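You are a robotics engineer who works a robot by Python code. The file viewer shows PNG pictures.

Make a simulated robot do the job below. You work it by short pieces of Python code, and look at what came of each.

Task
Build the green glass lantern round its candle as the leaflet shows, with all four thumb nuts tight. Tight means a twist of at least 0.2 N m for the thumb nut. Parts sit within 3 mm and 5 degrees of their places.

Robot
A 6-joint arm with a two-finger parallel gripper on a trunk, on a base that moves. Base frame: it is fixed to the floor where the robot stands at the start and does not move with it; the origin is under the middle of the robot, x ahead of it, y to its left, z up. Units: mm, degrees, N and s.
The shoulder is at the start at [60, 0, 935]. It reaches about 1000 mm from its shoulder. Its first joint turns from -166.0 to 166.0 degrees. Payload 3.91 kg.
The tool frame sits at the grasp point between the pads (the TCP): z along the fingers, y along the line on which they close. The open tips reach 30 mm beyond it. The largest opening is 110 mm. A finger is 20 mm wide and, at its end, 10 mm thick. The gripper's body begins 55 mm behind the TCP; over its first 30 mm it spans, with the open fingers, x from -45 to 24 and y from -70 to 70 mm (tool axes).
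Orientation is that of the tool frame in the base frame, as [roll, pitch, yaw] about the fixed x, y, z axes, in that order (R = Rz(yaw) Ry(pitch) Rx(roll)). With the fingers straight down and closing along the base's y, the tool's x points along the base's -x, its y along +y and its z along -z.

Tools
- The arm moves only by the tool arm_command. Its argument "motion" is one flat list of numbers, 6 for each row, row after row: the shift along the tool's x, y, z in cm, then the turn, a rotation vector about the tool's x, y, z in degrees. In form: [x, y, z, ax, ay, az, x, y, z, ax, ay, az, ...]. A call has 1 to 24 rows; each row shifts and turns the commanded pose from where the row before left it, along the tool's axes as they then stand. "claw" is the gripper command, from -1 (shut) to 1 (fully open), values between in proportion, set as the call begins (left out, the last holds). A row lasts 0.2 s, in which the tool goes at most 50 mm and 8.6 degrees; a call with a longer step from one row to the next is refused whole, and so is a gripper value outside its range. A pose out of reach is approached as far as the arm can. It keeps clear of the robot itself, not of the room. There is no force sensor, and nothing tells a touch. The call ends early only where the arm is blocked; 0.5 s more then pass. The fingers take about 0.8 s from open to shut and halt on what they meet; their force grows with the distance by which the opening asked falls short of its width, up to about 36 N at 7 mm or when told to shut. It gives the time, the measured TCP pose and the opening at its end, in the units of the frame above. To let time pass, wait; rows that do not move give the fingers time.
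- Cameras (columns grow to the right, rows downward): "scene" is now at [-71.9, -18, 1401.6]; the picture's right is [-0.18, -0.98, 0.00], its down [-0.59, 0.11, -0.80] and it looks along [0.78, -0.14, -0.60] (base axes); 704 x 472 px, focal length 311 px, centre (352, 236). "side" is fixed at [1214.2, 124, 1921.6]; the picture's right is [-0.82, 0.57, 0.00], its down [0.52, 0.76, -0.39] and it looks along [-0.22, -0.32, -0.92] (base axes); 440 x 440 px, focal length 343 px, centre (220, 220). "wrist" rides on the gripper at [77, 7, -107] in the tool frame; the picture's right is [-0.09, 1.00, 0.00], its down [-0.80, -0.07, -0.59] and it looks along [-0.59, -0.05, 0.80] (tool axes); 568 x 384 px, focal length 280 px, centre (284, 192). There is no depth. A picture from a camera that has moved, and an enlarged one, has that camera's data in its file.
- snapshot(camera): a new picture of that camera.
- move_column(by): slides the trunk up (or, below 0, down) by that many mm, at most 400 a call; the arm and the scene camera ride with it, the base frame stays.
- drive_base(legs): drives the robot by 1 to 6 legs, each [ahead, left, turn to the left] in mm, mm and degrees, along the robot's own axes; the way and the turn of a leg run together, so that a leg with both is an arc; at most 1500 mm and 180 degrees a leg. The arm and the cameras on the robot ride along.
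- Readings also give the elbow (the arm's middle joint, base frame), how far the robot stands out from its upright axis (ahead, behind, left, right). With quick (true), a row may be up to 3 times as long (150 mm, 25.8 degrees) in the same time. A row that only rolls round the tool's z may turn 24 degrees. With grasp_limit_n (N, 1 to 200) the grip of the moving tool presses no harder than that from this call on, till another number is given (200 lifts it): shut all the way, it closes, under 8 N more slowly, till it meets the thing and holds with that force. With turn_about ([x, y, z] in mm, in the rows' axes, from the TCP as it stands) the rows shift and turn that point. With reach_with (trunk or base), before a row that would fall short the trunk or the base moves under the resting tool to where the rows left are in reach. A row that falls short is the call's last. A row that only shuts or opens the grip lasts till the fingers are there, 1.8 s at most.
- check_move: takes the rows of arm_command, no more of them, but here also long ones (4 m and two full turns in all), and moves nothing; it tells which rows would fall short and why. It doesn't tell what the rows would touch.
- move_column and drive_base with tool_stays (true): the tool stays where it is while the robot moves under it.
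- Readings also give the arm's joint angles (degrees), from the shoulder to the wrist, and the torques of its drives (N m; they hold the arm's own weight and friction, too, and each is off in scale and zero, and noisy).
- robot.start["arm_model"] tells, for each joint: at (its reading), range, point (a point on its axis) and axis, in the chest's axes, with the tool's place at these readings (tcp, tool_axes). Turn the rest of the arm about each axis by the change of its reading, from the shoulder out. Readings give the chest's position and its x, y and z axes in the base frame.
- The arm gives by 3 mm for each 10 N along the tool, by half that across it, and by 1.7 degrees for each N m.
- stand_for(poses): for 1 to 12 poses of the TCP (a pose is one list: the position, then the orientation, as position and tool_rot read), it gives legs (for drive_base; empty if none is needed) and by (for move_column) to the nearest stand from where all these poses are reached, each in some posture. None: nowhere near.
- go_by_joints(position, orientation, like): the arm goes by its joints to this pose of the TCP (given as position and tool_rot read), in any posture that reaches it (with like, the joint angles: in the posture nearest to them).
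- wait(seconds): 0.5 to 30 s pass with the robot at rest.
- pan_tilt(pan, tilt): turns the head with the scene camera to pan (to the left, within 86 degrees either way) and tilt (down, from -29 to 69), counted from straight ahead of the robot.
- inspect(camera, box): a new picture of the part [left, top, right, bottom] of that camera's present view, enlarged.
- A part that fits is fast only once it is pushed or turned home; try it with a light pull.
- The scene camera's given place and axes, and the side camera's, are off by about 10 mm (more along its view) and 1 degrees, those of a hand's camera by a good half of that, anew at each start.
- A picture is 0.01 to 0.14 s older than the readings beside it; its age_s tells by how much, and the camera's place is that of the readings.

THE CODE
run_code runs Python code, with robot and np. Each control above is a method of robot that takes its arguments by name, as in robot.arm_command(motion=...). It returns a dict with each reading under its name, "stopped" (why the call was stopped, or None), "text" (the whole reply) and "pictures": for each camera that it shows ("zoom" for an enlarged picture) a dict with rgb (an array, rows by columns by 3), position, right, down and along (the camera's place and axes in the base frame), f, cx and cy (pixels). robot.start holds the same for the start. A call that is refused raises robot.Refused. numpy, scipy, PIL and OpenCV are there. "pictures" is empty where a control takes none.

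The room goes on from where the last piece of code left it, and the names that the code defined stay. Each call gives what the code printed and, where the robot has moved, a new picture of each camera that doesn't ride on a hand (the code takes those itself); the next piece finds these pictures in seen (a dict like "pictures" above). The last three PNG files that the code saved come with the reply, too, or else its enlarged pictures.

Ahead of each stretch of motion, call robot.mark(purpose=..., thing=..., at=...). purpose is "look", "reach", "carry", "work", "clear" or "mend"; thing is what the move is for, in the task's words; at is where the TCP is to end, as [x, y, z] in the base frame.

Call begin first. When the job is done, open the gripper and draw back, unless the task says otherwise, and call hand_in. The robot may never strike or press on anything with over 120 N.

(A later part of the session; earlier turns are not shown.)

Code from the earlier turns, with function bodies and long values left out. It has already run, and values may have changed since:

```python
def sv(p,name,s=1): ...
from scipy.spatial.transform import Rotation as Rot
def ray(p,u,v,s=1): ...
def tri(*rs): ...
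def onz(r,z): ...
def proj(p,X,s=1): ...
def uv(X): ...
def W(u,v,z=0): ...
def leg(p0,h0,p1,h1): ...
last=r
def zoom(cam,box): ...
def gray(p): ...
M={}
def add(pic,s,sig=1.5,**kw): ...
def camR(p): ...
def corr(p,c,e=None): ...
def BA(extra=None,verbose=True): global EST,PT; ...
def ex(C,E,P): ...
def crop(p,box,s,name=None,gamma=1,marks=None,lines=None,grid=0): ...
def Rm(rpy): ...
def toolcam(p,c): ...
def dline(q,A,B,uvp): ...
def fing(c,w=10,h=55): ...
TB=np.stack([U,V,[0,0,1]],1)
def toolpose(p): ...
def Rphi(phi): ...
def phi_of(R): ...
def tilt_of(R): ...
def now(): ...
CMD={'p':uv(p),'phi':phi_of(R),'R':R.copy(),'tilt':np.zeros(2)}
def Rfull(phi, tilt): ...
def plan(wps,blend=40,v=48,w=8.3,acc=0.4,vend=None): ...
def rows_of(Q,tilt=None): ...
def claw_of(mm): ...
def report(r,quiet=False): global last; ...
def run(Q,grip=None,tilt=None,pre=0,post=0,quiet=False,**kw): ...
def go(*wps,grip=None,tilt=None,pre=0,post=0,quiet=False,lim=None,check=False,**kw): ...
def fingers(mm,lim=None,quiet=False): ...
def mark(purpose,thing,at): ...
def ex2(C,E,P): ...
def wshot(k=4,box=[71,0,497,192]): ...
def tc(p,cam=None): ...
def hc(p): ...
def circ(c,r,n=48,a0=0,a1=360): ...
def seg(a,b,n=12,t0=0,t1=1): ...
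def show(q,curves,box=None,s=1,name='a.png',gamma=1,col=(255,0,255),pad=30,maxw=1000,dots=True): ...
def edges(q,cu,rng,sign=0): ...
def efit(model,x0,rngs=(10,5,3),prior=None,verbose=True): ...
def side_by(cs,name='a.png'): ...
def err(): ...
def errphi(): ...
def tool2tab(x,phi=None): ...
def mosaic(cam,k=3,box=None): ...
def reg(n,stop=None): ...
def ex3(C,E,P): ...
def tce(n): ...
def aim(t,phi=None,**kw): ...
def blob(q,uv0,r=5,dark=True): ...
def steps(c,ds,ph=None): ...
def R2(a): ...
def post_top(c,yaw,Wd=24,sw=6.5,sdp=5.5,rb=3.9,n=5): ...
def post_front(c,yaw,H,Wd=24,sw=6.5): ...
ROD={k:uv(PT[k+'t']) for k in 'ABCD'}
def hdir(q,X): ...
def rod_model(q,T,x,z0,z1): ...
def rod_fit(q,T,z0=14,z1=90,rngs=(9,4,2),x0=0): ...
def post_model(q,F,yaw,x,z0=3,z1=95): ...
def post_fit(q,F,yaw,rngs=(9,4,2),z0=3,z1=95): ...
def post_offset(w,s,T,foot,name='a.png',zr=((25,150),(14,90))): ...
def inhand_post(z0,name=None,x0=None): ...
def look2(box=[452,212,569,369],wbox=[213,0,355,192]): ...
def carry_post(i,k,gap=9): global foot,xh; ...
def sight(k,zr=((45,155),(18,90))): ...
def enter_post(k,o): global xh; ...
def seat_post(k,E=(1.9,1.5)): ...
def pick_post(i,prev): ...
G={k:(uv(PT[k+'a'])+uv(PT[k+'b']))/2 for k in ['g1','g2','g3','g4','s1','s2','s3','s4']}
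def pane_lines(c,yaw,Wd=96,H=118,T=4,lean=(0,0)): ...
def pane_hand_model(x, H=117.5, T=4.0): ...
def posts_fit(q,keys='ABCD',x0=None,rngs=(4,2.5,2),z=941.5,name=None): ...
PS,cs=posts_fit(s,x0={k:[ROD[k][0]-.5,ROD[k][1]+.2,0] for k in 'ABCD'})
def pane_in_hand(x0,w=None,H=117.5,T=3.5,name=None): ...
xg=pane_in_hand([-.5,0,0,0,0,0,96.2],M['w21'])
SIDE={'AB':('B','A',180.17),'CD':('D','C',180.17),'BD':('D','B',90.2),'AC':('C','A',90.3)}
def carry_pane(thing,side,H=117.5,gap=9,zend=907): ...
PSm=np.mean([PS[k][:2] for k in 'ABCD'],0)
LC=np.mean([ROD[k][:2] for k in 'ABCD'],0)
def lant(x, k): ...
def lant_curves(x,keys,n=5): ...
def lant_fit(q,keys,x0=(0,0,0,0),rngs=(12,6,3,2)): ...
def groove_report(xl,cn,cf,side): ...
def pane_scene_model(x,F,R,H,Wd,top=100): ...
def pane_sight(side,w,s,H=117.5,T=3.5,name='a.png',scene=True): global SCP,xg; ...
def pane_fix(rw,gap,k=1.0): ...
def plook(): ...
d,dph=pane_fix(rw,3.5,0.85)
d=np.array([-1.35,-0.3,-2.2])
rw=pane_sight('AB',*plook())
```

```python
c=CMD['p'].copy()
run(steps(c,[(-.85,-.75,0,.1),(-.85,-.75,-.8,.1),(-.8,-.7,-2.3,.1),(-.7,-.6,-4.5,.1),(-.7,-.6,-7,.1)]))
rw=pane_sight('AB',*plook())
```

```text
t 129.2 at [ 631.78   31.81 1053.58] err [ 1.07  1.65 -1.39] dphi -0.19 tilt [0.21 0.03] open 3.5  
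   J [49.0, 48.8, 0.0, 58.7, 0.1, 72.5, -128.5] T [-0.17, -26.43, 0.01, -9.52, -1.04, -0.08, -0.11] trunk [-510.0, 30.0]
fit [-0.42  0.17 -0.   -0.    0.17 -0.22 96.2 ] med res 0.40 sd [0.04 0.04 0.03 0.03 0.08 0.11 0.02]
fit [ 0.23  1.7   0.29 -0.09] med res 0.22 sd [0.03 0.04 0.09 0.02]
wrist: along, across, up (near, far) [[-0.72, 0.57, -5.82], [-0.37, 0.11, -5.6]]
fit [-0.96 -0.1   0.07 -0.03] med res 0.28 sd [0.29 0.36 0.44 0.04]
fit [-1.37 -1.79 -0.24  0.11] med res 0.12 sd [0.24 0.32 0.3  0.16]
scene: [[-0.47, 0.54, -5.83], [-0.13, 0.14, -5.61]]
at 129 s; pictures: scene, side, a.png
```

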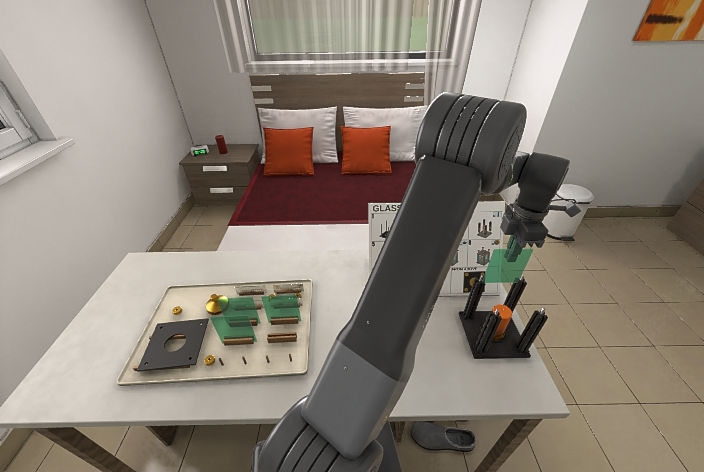

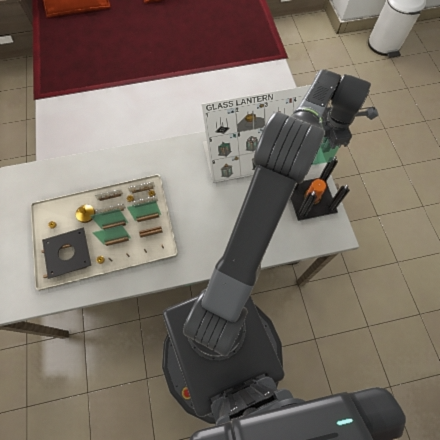

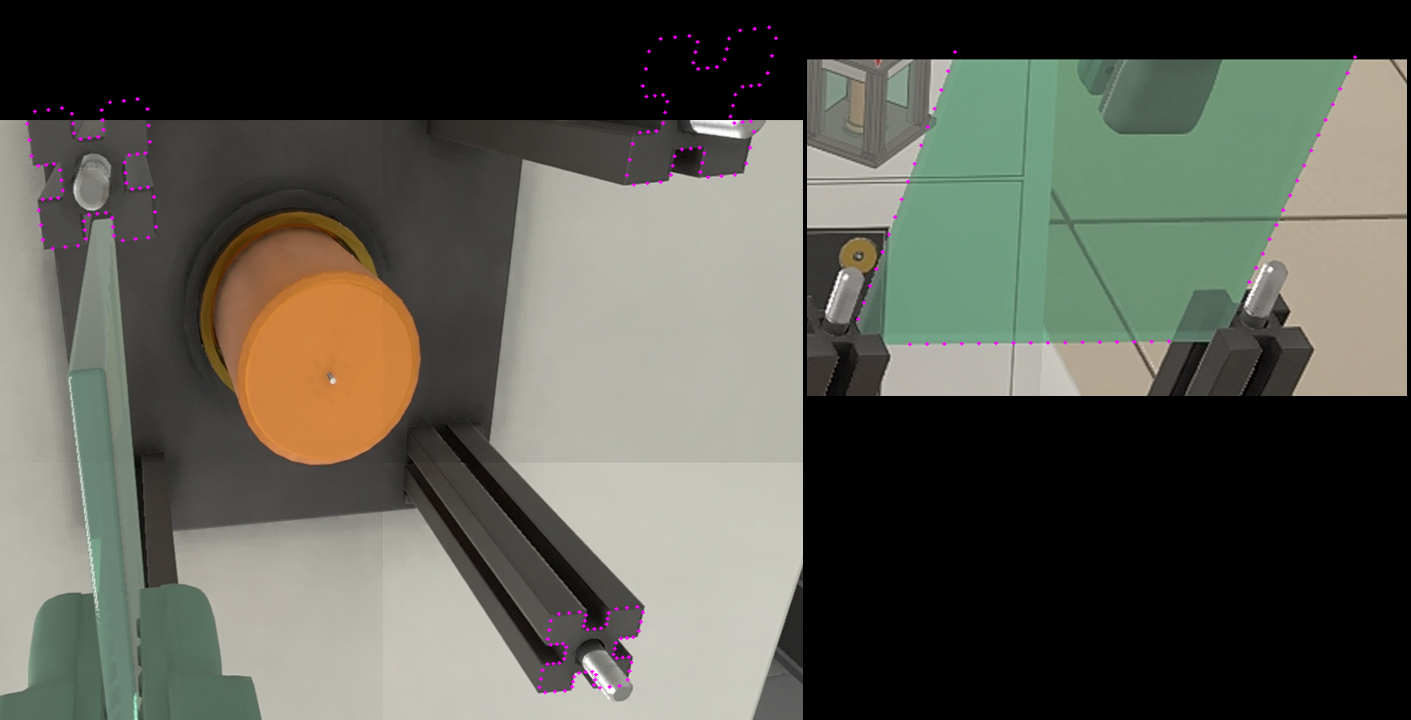

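```python
def seat_pane(rw,floor=789.4,drift=(-0.9,-1.3),push=1.8,v=22):
    m=rw.mean(0); dz=floor-(941.5+m[2]); t=CMD['p']-tool2tab([m[0],m[1],0])*.6+[drift[0],drift[1],dz+8]
    Q=plan([t],v=v,vend=0.3); Q=np.r_[Q,steps(t,[(0,0,-3.5),(0,0,-6.5),(0,0,-8-push/2),(0,0,-8-push)])]
    run(Q)
seat_pane(rw)
x2=pane_in_hand(xg); 
s=mosaic('scene',6,[447,280,564,358]); q=tc(s); xs=lant_fit(q,'ACD',[*(PSm-LC),0,0],(3,2)); crop(s,[0,0,704,472],1.3,'a.png',.6);
```

```text
t 131.9 at [630.01  29.48 906.37] err [ 0.52  0.82 -0.41] dphi -0.19 tilt [ 0.12 -0.06] open 3.5  
   J [49.0, 60.1, 0.0, 63.2, 0.0, 56.7, -128.5] T [0.15, -26.51, -0.19, -6.51, -0.44, -0.1, -0.22] trunk [-510.0, 30.0]
fit [-0.31  0.17 -0.    0.    1.13 -2.35 96.2 ] med res 0.16 sd [0.06 0.06 0.03 0.03 0.12 0.22 0.02]
fit [-0.71  0.34  0.84 -0.18] med res 0.22 sd [0.38 0.46 0.59 0.06]
at 132 s; pictures: scene, side, a.png
```

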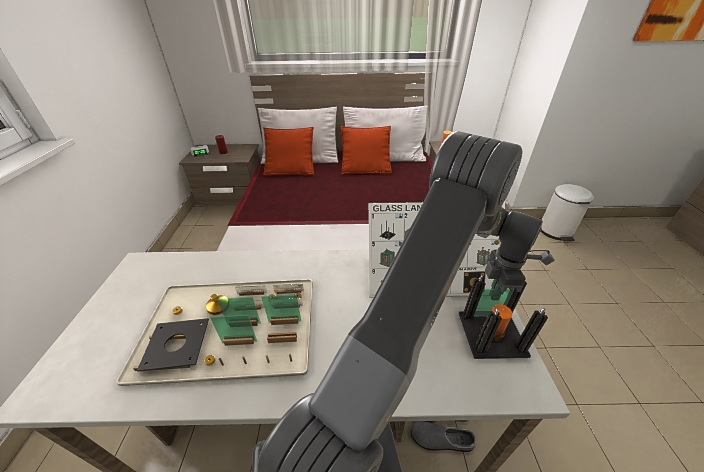

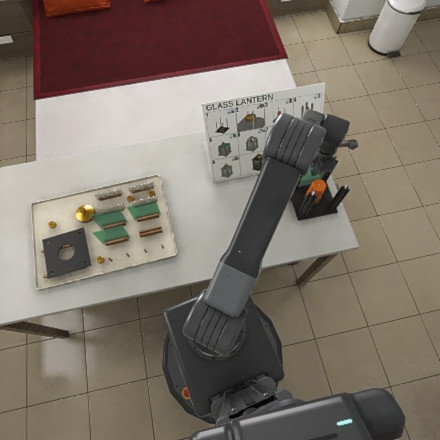

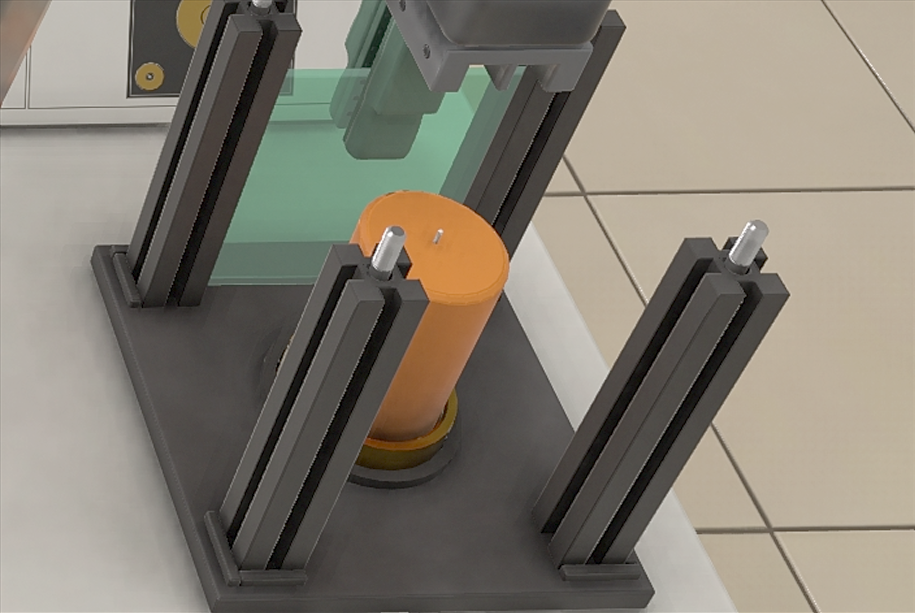

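```python
def pick_pane(k,thing,prev,ztop=900.5,H=117.5,zg=0,T=3.5,hover=50,op=20,zclear=1025):
    global xg
    mark('clear',prev,(*CMD['p'][:2],1010))
    fingers(op,quiet=True)
    c=CMD['p'].copy(); P=G[k]; ph0=CMD['phi']
    mark('reach',thing,(P[0],P[1],ztop+zg))
    t=np.r_[P[:2]+[0.6,0.5]-[1.6,0.6],ztop+zg+hover]
    go((c[0],c[1],zclear,ph0),(t[0]-40,t[1]+2,max(t[2]+55,985),182.6),(*t,182.6),blend=[35,45],v=49.5,tilt=(0,0))
    w=wshot(box=[213,0,355,288]); q=tc(w)
    def mdl(x):
        L=pane_lines([x[0],x[1],ztop],x[2],96.2,H,T,x[3:5]); return [(q,L[i]) for i in (1,3,4,5,6)]
    x=efit(mdl,[P[0]+.8,P[1]+.8,182.6,0,0],rngs=(12,5,3),prior=[9,9,.3,.3,.5])
    a=show(q,[m[1] for m in mdl(x)],maxw=700,name=None)
    assert np.abs(x[:2]-P[:2]).max()<4,x
    t=np.r_[x[:2]*.6+.4*(P[:2]+[0.8,0.6])-[1.5,0.7],ztop+zg]
    go((t[0],t[1],t[2]+30,182.6),(*t,182.6),v=25,quiet=True)
    fingers(0,lim=25)
    w=wshot(box=[213,0,355,192]); xg=pane_in_hand([0,0,zg,0,0,0,96.2],w,H,T)
    side_by([a,show(hc(w),pane_hand_model(xg,H,T)[:6],maxw=700,name=None)],'b.png')
    assert abs(last['opening']-T)<1 and abs(xg[0])<4 and abs(xg[4])<2.5
def carry_pane(thing,side,H=117.5,gap=11,zend=907,E=(0.6,0.1,-.5),lift=90):
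    n,f,ph=SIDE[side]; C=np.r_[(ROD[n][:2]+ROD[f][:2])/2,941.5]; c=CMD['p'].copy()
    mark('carry',thing,(C[0],C[1],zend))
    t=C+[0,0,gap]-tool2tab([xg[0]+xg[4],0,xg[2]+H],ph)-np.array(E); zt=t[2]-gap+50
    Q=plan([(c[0],c[1],c[2]+lift,CMD['phi']),(800,t[1]+(c[1]-t[1])*.3,zt+2),(t[0],t[1],zt,ph),(t[0],t[1],t[2]+20,ph)],blend=[lift-35,70,18],v=49.5)
    Q=np.r_[Q,steps(t,[(0,0,10),(0,0,4),(0,0,0)],ph)]
    run(Q,tilt=(-.15,0))
    return pane_sight(side,*plook(),H=H,T=TT)
TT=3.5
pick_pane('g3','glass pane 2','glass pane 1')
rw=carry_pane('glass pane 2','BD')
```

```text
t 137.3 at [1229.53   35.97  948.61] err [ 0.79  0.84 -1.89] dphi 0.04 tilt [0.09 0.17] open 19.6  
   J [-17.5, 41.4, 0.0, 94.8, 0.1, 43.9, -65.1] T [0.42, -20.82, -0.3, -5.9, -0.63, -0.05, -0.14] trunk [-510.0, 30.0]
fit [1231.45   36.66  182.85   -0.32   -0.28] med res 0.54 sd [0.06 0.08 0.14 0.11 0.2 ]
t 140.7 at [1230.64   36.53  900.3 ] err [ 1.05  0.9  -0.2 ] dphi -0.04 tilt [0.01 0.2 ] open 3.5  
   J [-17.7, 47.2, 0.0, 95.4, 0.0, 37.4, -64.7] T [0.78, -21.28, -0.1, -5.73, -0.61, 0.07, -0.15] trunk [-510.0, 30.0]
fit [ 0.58  0.04 -0.    0.01 -0.14  0.1  96.2 ] med res 0.27 sd [0.04 0.05 0.03 0.04 0.08 0.11 0.02]
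t 145.7 at [ 578.96   83.85 1068.37] err [ 2.96 -0.4  -2.13] dphi 0.23 tilt [0.18 0.24] open 3.7  
   J [55.9, 48.5, 0.0, 56.5, -0.2, 75.2, -46.2] T [0.15, -26.67, -0.3, -10.0, -0.94, 0.06, -0.12] trunk [-510.0, 30.0]
fit [ 0.6   0.01 -0.    0.01 -0.09  0.08 96.2 ] med res 0.36 sd [0.04 0.03 0.03 0.03 0.08 0.12 0.02]
fit [ 0.14 -2.16 -0.01 -0.26] med res 0.26 sd [0.04 0.04 0.1  0.03]
wrist: along, across, up (near, far) [[2.03, 2.48, 9.55], [2.11, 3.3, 9.23]]
fit [-0.85 -0.02  0.29 -0.12] med res 0.33 sd [0.29 0.38 0.45 0.04]
fit [-0.91  1.97  0.29 -0.11] med res 0.11 sd [0.27 0.33 0.31 0.12]
scene: [[1.99, 2.77, 9.53], [2.07, 3.16, 9.2]]
at 146 s; pictures: scene, side, b.png, a.png
```

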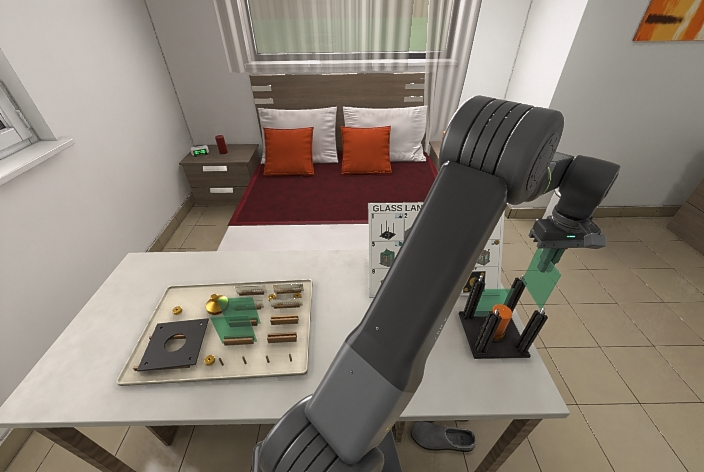

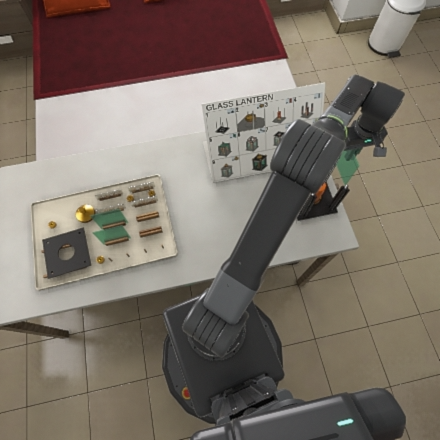

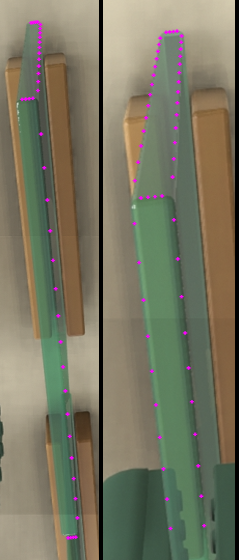

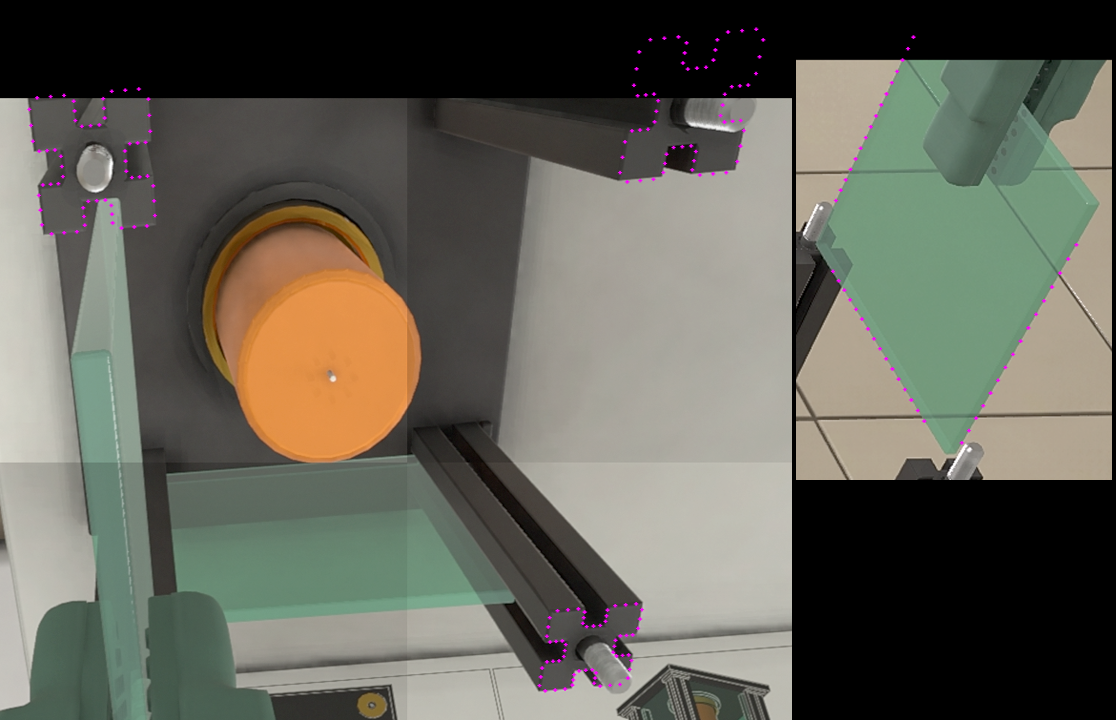

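```python
d,dph=pane_fix(rw,3.3,0.85); print(d,dph)
go(list(CMD['p']+d)+[CMD['phi']+dph*.7],v=3)
rw=pane_sight('BD',*plook())
```

```text
[-2.45 -1.77 -6.09] -0.48965631050741687
t 146.7 at [ 574.4    83.41 1063.05] err [ 0.85  0.93 -1.37] dphi 0.12 tilt [ 0.21 -0.2 ] open 3.7  
   J [56.1, 49.2, 0.0, 56.1, 0.2, 74.7, -46.0] T [0.25, -26.73, 0.09, -9.63, -0.99, -0.1, -0.14] trunk [-510.0, 30.0]
fit [ 0.6   0.01 -0.    0.01 -0.08  0.09 96.2 ] med res 0.34 sd [0.04 0.03 0.03 0.03 0.08 0.12 0.02]
fit [-0.98 -0.84 -0.47 -0.21] med res 0.23 sd [0.04 0.04 0.1  0.03]
wrist: along, across, up (near, far) [[-0.57, -0.47, 4.32], [-0.49, -0.5, 4.72]]
fit [-1.   -0.15  0.14 -0.12] med res 0.32 sd [0.28 0.36 0.43 0.04]
fit [ 0.15  0.72  0.59 -0.16] med res 0.08 sd [0.28 0.33 0.31 0.12]
scene: [[-0.46, -0.08, 4.3], [-0.38, -0.53, 4.71]]
at 147 s; pictures: scene, side, a.png
```

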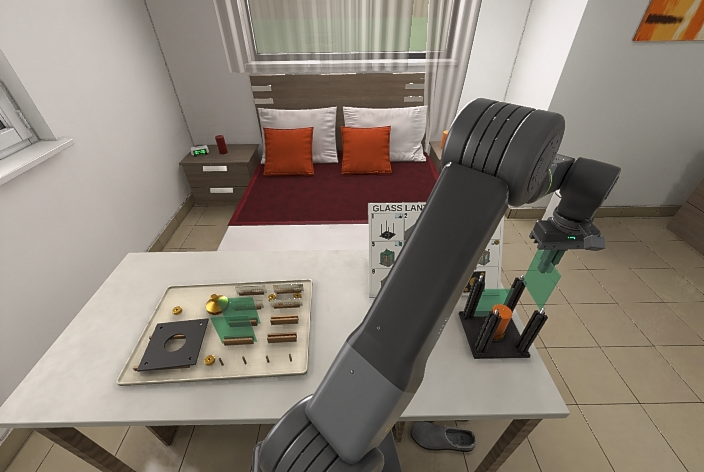

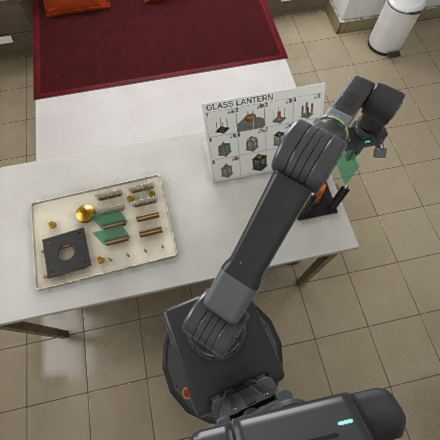

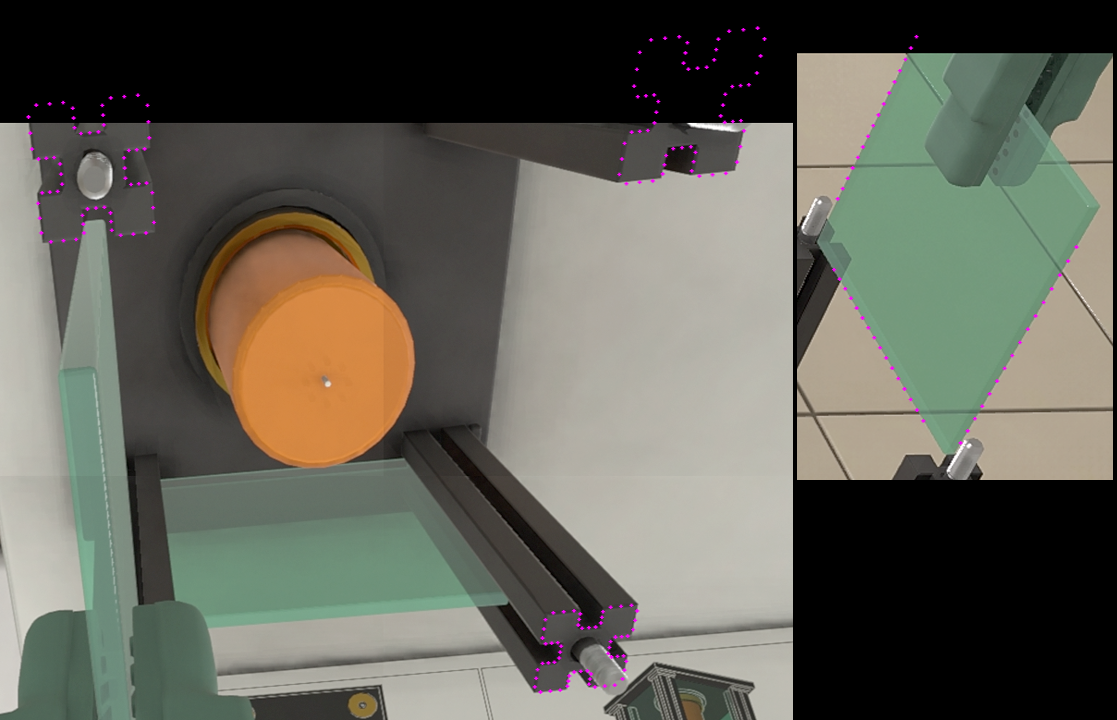

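```python
def enter_pane(rw,side,d=(0,0),dph=0,depth=6,H=117.5):
    c=CMD['p'].copy(); g=rw[:,2].mean(); a,b=d
    zs=[-(g-1.5)*.5,-(g-1.5),-(g+.5),-(g+3),-(g+depth)] if g>3 else [-g*.4,-(g+.5),-(g+3),-(g+depth)]
    run(steps(c,[(a,b,z,dph) for z in zs]))
    return pane_sight(side,*plook(),H=H,T=TT)
rw=enter_pane(rw,'BD',(0.1,0.15))
```

```text
t 148.0 at [ 574.55   84.27 1051.8 ] err [ 0.9   1.64 -2.09] dphi 0.08 tilt [ 0.29 -0.1 ] open 3.7  
   J [56.2, 49.8, 0.0, 56.8, 0.2, 73.4, -46.1] T [-0.16, -27.48, 0.0, -9.39, -1.08, -0.14, -0.06] trunk [-510.0, 30.0]
fit [ 0.6  -0.   -0.    0.   -0.09  0.15 96.2 ] med res 0.28 sd [0.04 0.02 0.03 0.03 0.08 0.11 0.02]
fit [-0.49 -0.13 -0.16 -0.25] med res 0.27 sd [0.04 0.04 0.09 0.03]
wrist: along, across, up (near, far) [[-0.26, -0.59, -7.16], [-0.17, -0.61, -6.92]]
fit [-0.89 -0.12  0.15 -0.12] med res 0.34 sd [0.29 0.37 0.44 0.04]
fit [-0.22  0.08  0.28 -0.09] med res 0.07 sd [0.26 0.31 0.31 0.11]
scene: [[-0.06, -0.22, -7.18], [0.02, -0.61, -6.94]]
at 148 s; pictures: scene, side, a.png
```

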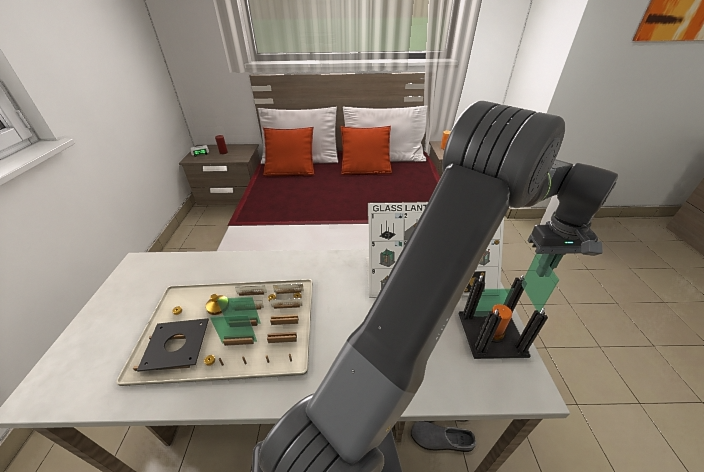

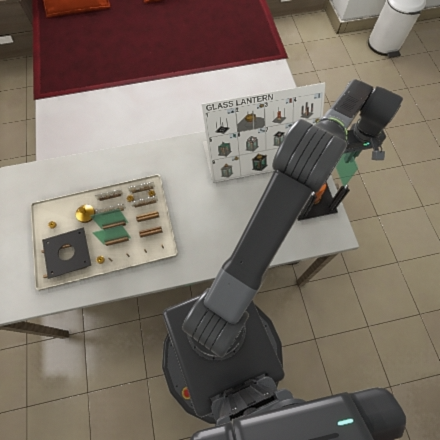

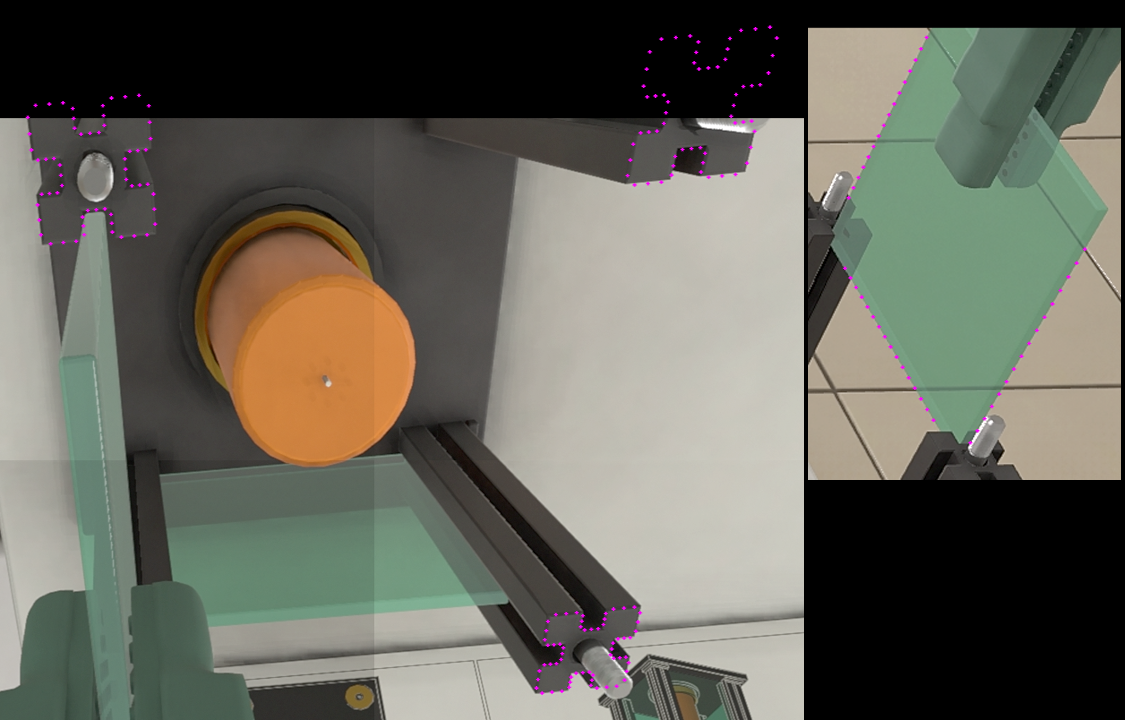

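```python
seat_pane(rw,drift=(-.2,-.7))
def seated_view():
    s=mosaic('scene',6,[447,280,564,358]); crop(s,[0,0,704,472],1.1,'a.png',.6)
seated_view()
```

```text
t 150.8 at [576.72  84.08 907.45] err [2.9  2.02 0.42] dphi 0.10 tilt [-0.13 -0.03] open 3.7  
   J [56.0, 60.4, 0.0, 62.2, -0.2, 57.1, -45.7] T [-0.18, -25.74, 0.03, -7.42, -0.67, -0.05, -0.07] trunk [-510.0, 30.0]
at 151 s; pictures: scene, side, a.png
```

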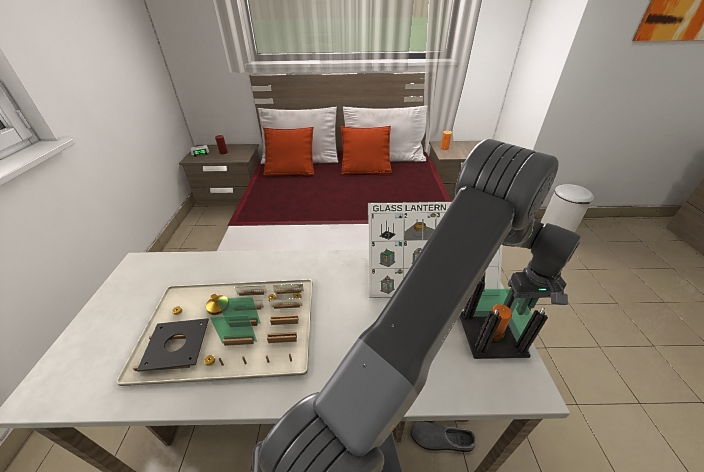

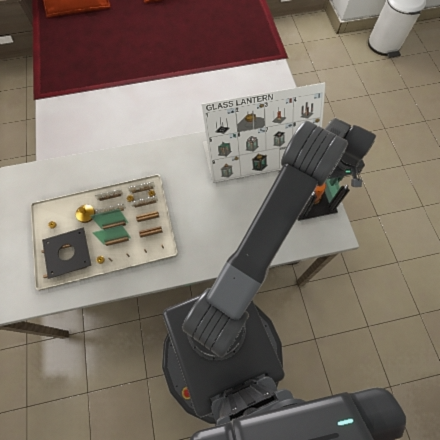

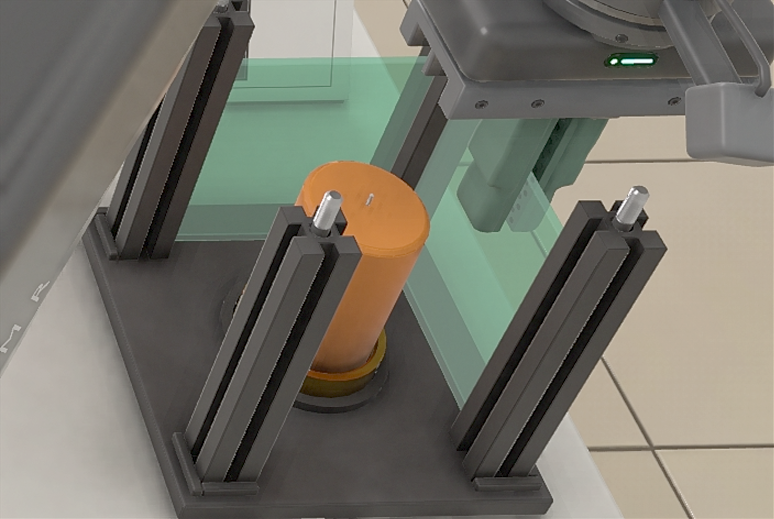

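```python
pick_pane('g2','glass pane 3','glass pane 2')
rw=carry_pane('glass pane 3','CD',E=(1.6,0.8,-1))
```

```text
t 156.8 at [1345.37  101.3   951.06] err [-0.45  0.74  0.56] dphi -0.24 tilt [0.12 0.14] open 19.5  
   J [-34.2, 40.9, 0.0, 95.4, 0.2, 43.7, -48.2] T [0.39, -20.58, 0.05, -6.01, -0.63, 0.02, -0.14] trunk [-510.0, 30.0]
fit [1347.79  102.62  181.57   -0.21    2.26] med res 0.48 sd [0.1  0.12 0.18 0.14 0.21]
t 159.3 at [1346.7   100.8   901.58] err [ 0.48 -0.57  1.08] dphi -0.19 tilt [0.29 0.31] open 3.6  
   J [-34.1, 46.9, 0.0, 96.0, 0.6, 37.1, -48.6] T [0.31, -21.36, -0.36, -4.7, -0.48, -0.01, -0.09] trunk [-510.0, 30.0]
fit [-0.61  0.17 -0.    0.   -1.11 -0.42 96.2 ] med res 0.18 sd [0.22 0.04 0.03 0.03 0.24 0.11 0.02]
t 164.8 at [ 628.87  141.54 1070.05] err [ 0.79  2.61 -0.95] dphi -0.23 tilt [0.04 0.01] open 3.8  
   J [56.4, 39.4, 0.0, 72.9, -0.1, 67.7, -136.3] T [0.43, -22.39, -0.25, -9.63, -0.95, 0.01, -0.14] trunk [-510.0, 30.0]
fit [-1.23  0.25 -0.   -0.   -0.38 -0.28 96.2 ] med res 0.37 sd [0.04 0.04 0.03 0.03 0.09 0.11 0.02]
fit [-0.04  0.86 -0.38 -0.24] med res 0.53 sd [0.04 0.07 0.12 0.03]
wrist: along, across, up (near, far) [[0.89, 0.85, 11.24], [0.91, 0.82, 11.61]]
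fit [-0.65  0.05  0.5  -0.07] med res 0.29 sd [0.3  0.39 0.45 0.05]
fit [ 0.17 -0.01  0.85  0.6 ] med res 0.10 sd [0.26 0.29 0.31 0.12]
scene: [[-0.05, 1.29, 11.21], [-0.03, 1.98, 11.58]]
at 165 s; pictures: scene, side, b.png, a.png
```

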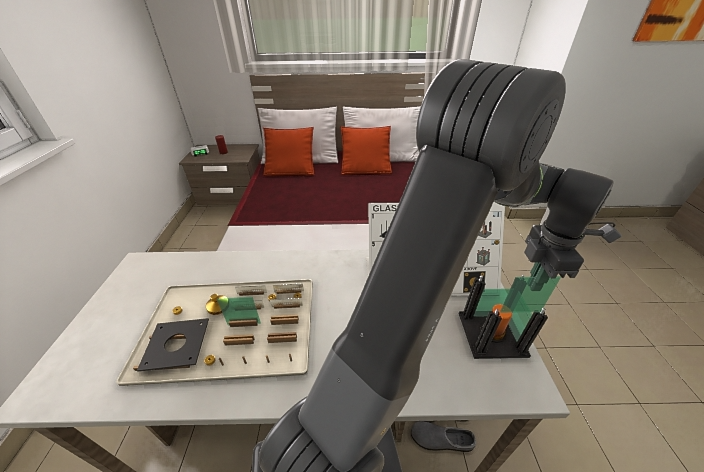

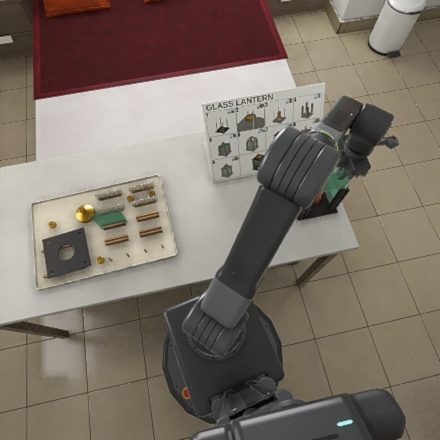

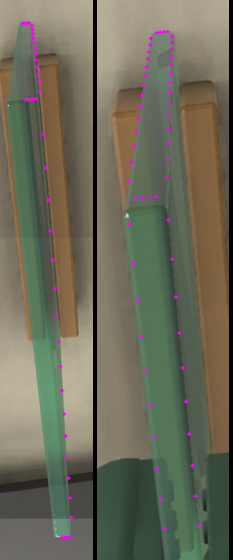

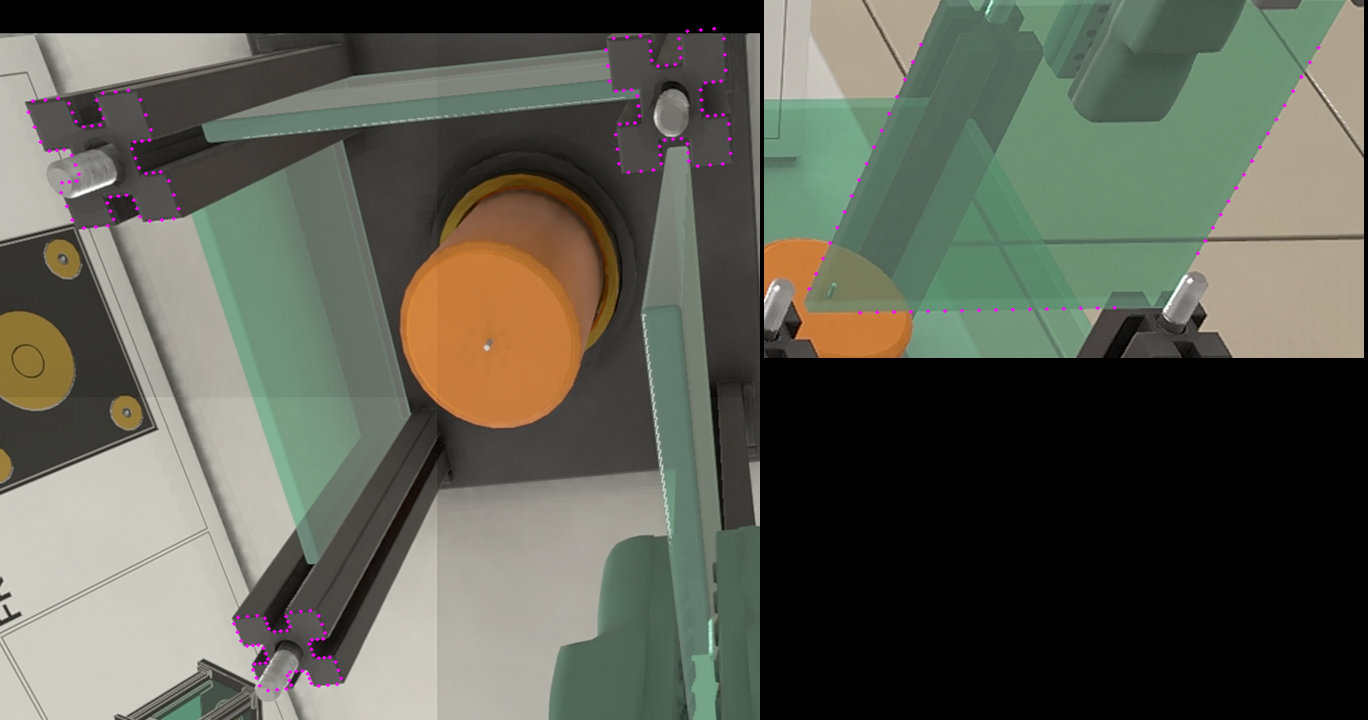

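```python
go(CMD['p']+[0.55,-1.0,-8],v=3.5)
w,s=plook(); q=tc(s)
def refresh(q,keys='ABCD'):
    global PSm
    P2,cs=posts_fit(q,keys,x0=PS,rngs=(3,2))
    for k in keys: print(k,P2[k]-PS[k])
    return P2
P2=refresh(q)
rw=pane_sight('CD',w,s)
def near_post(w,k):
    q=tc(w); keys=[j for j in 'ABCD']; xl=lant_fit(q,[j for j in 'ABCD' if j!=SIDE_F[k]]) ; c,y=lant(xl,k)
    P3,_=posts_fit(q,k,x0={k:[c[0],c[1],y]},z=c[2],rngs=(5,3,2)); print('near post off',P3[k]-[c[0],c[1],y])
SIDE_F={'D':'C'}; near_post(w,'D')
```

```text
t 165.8 at [ 629.29  138.3  1063.32] err [0.67 0.37 0.32] dphi -0.23 tilt [0.02 0.03] open 3.8  
   J [56.2, 39.9, 0.0, 73.3, 0.0, 66.8, -136.1] T [0.14, -22.84, -0.2, -8.95, -0.98, -0.14, -0.1] trunk [-510.0, 30.0]
A [-0.13 -0.38  0.66]
B [-0.07 -0.03  0.54]
C [ 0.11 -0.08 -0.09]
D [ 0.07 -0.03  0.07]
fit [-1.23  0.25 -0.   -0.   -0.38 -0.25 96.2 ] med res 0.40 sd [0.04 0.04 0.03 0.03 0.09 0.11 0.02]
fit [-0.48 -0.24  0.37 -0.27] med res 0.47 sd [0.03 0.06 0.13 0.02]
wrist: along, across, up (near, far) [[0.08, -1.26, 3.78], [0.11, -1.25, 4.13]]
fit [-0.82 -0.04  0.36 -0.11] med res 0.33 sd [0.3  0.39 0.46 0.05]
fit [ 0.05  0.93 -0.04  0.53] med res 0.06 sd [0.25 0.28 0.31 0.12]
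scene: [[-0.46, -0.85, 3.75], [-0.43, -0.21, 4.1]]
fit [-0.48 -0.24  0.37 -0.27] med res 0.47 sd [0.03 0.06 0.13 0.02]
near post off [ 0.    0.04 -0.05]
at 166 s; pictures: scene, side, a.png
```

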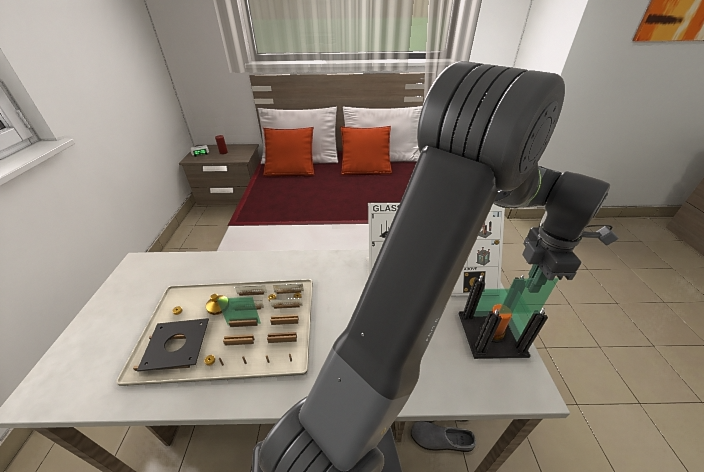

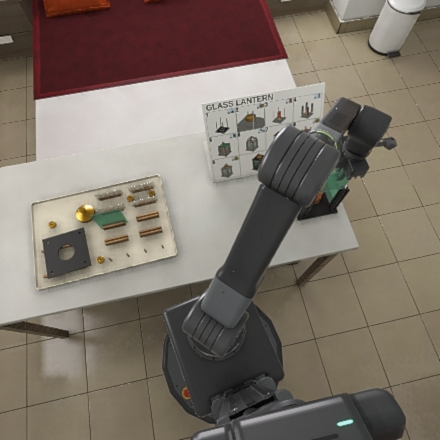

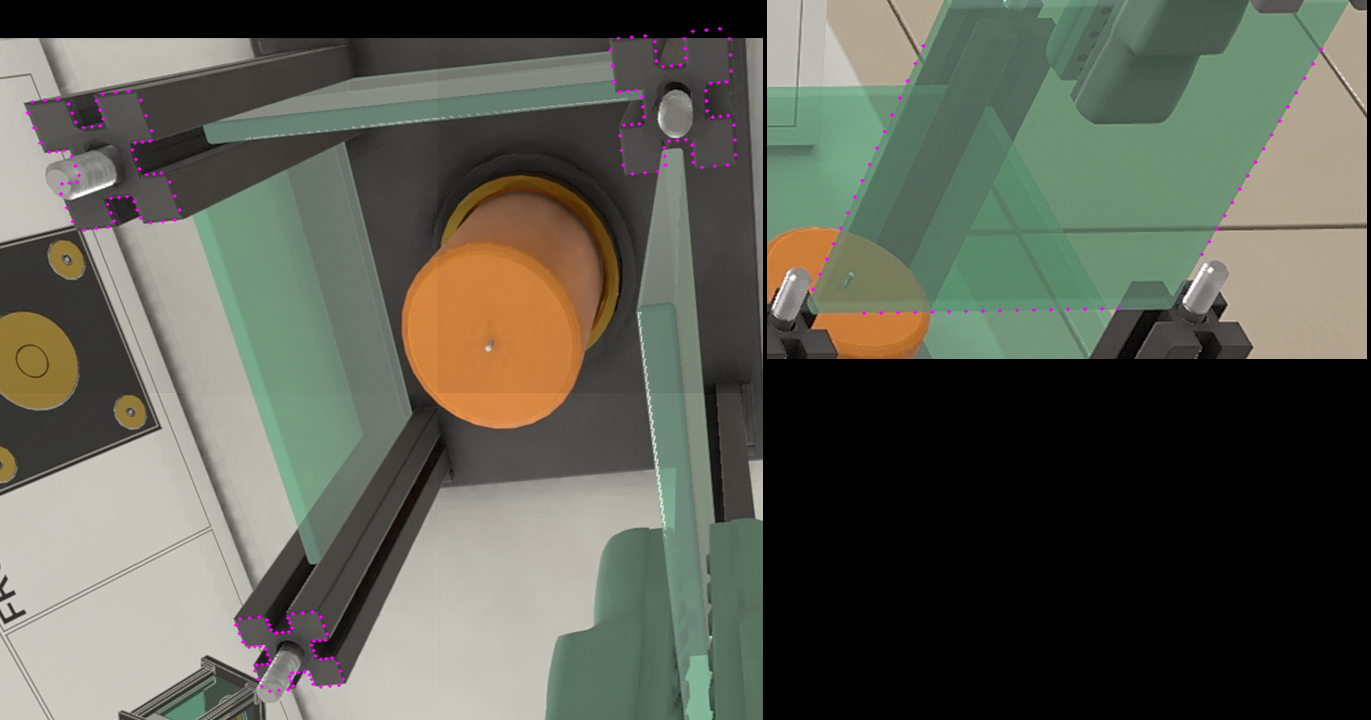

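```python
PS['A']=P2['A']; PS['B']=P2['B']; PSm=np.mean([PS[k][:2] for k in 'ABCD'],0)
rw=enter_pane(rw,'CD',(-0.1,0.8),depth=4)
```

```text
t 167.0 at [ 630.22  139.85 1054.98] err [ 1.69  1.12 -0.07] dphi -0.14 tilt [0.13 0.01] open 3.8  
   J [56.3, 40.3, 0.0, 73.9, 0.0, 65.7, -136.2] T [0.04, -23.36, -0.1, -8.8, -0.98, -0.08, -0.09] trunk [-510.0, 30.0]
fit [-1.14  0.26 -0.   -0.    0.5   0.05 96.2 ] med res 0.45 sd [0.04 0.04 0.03 0.03 0.15 0.12 0.02]
fit [ 0.75 -0.43 -0.02 -0.09] med res 0.59 sd [0.03 0.05 0.1  0.03]
wrist: along, across, up (near, far) [[1.01, 0.72, -3.9], [1.03, 0.6, -4.09]]
fit [-0.85 -0.1   0.21 -0.  ] med res 0.30 sd [0.28 0.37 0.43 0.04]
fit [-0.57  0.81  0.2   0.47] med res 0.31 sd [0.3  0.31 0.32 0.21]
scene: [[-0.11, 0.88, -3.93], [-0.09, 1.39, -4.12]]
at 167 s; pictures: scene, side, a.png
```

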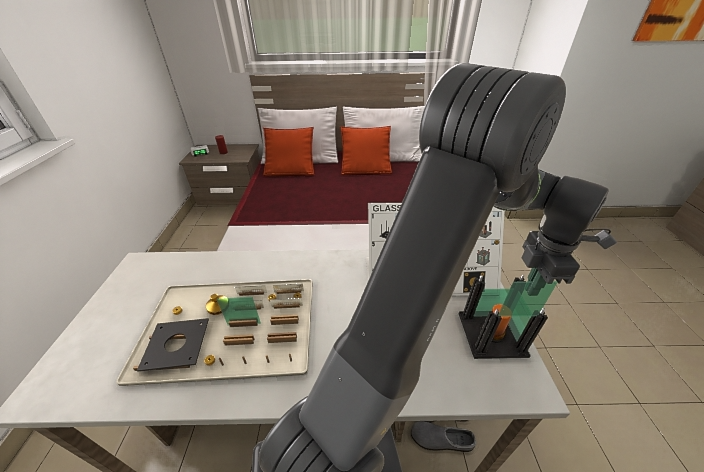

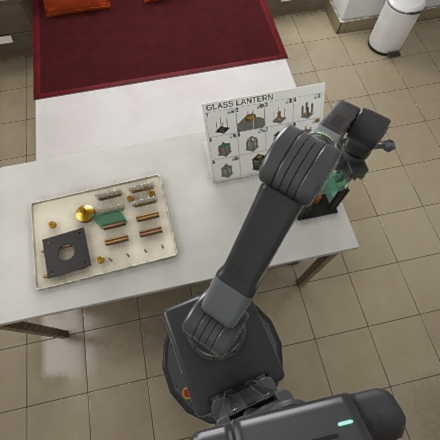

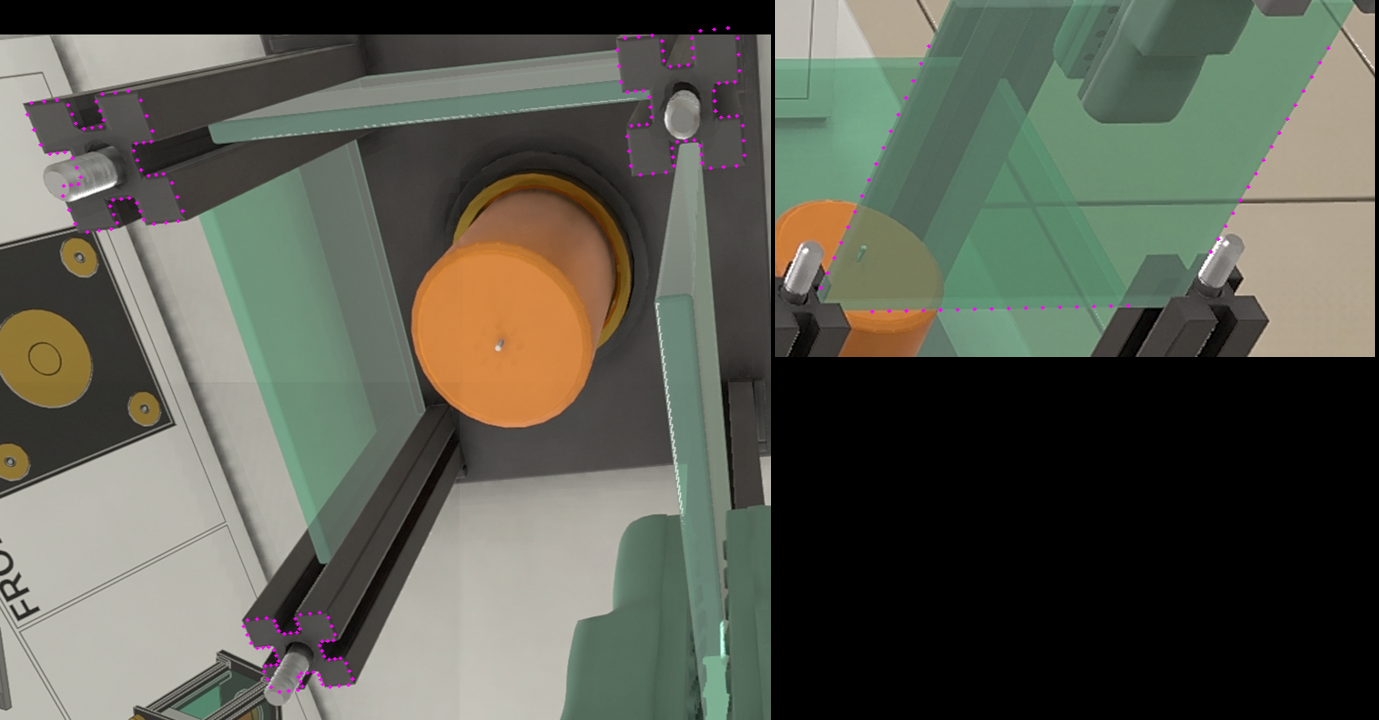

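```python
rw[:,0]=0; rw[:,1]=0.3
seat_pane(rw,drift=(-.4,-.7)); seated_view()
```

```text
t 169.7 at [629.97 139.48 908.32] err [1.84 1.63 3.18] dphi -0.16 tilt [-0.07 -0.14] open 3.8  
   J [56.3, 53.2, 0.0, 78.8, -0.1, 47.7, -136.2] T [0.02, -20.58, -0.11, -5.42, -0.44, -0.05, -0.12] trunk [-510.0, 30.0]
at 170 s; pictures: scene, side, a.png
```

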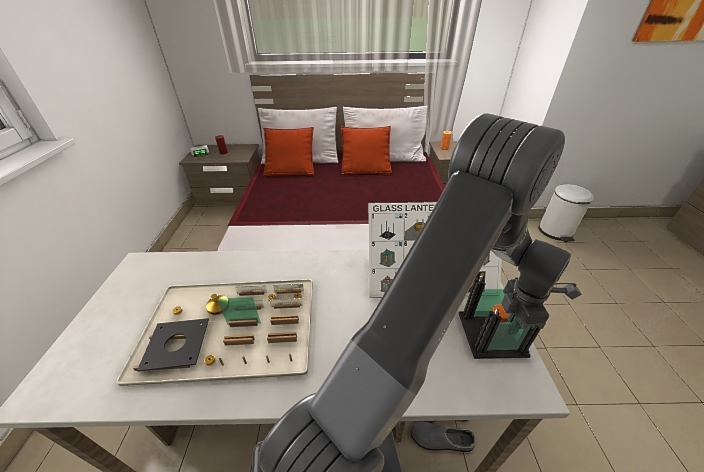

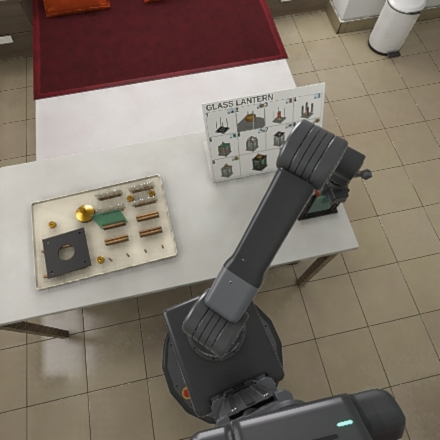

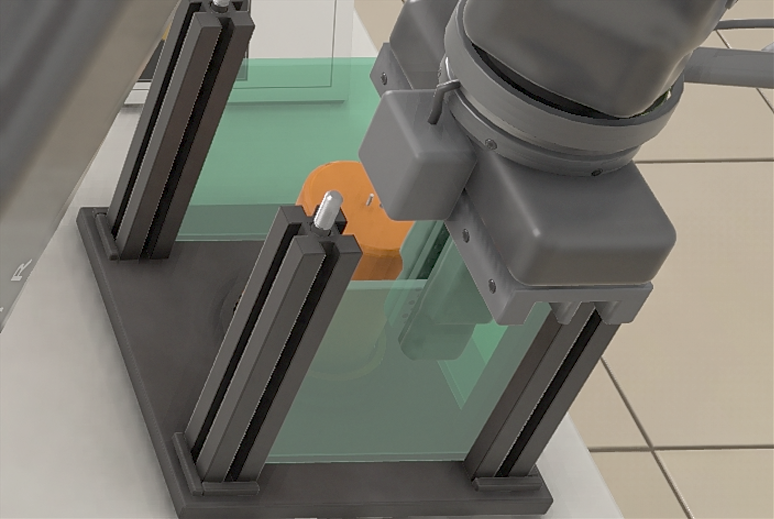

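```python
pick_pane('g4','glass pane 4','glass pane 3')
rw=carry_pane('glass pane 4','AC',E=(1.8,1.1,-1))
```

```text
t 175.4 at [1348.09   40.55  952.86] err [-0.4  -0.48  2.36] dphi -0.12 tilt [0.13 0.26] open 19.8  
   J [-29.5, 45.2, 0.0, 85.8, 0.3, 49.1, -53.1] T [-0.18, -22.52, -0.02, -6.83, -0.68, -0.11, -0.1] trunk [-510.0, 30.0]
fit [1351.08   42.81  182.07   -0.12    1.03] med res 0.29 sd [0.08 0.06 0.11 0.12 0.18]
t 177.8 at [1350.38   40.96  902.05] err [ 1.12 -0.71  1.55] dphi -0.10 tilt [-0.03  0.32] open 3.6  
   J [-29.7, 50.7, 0.0, 86.3, 0.1, 43.2, -52.8] T [0.1, -21.63, -0.06, -5.34, -0.63, -0.02, -0.1] trunk [-510.0, 30.0]
fit [-0.48  0.   -0.    0.01 -0.38  0.28 96.2 ] med res 0.77 sd [0.04 0.03 0.03 0.04 0.09 0.14 0.02]
t 183.0 at [ 686.97   85.87 1069.68] err [ 2.33  1.21 -1.32] dphi -0.22 tilt [0.2  0.07] open 3.8  
   J [48.2, 38.6, 0.0, 74.1, 0.0, 67.4, -38.2] T [-0.06, -22.23, -0.3, -8.8, -1.0, 0.01, -0.09] trunk [-510.0, 30.0]
fit [-0.47  0.03 -0.    0.01 -0.3   0.12 96.2 ] med res 0.40 sd [0.04 0.06 0.03 0.06 0.09 0.14 0.02]
fit [ 0.31 -1.04 -0.45 -0.21] med res 0.41 sd [0.06 0.03 0.12 0.02]
wrist: along, across, up (near, far) [[1.32, 0.62, 11.07], [1.78, 0.78, 11.2]]
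fit [-0.93 -0.29  0.17  0.  ] med res 0.30 sd [0.31 0.38 0.46 0.04]
fit [-0.07  2.44  0.61 -0.11] med res 0.11 sd [0.33 0.52 0.3  0.14]
scene: [[2.8, 2.07, 11.06], [3.26, 1.69, 11.19]]
at 183 s; pictures: scene, side, b.png, a.png
```

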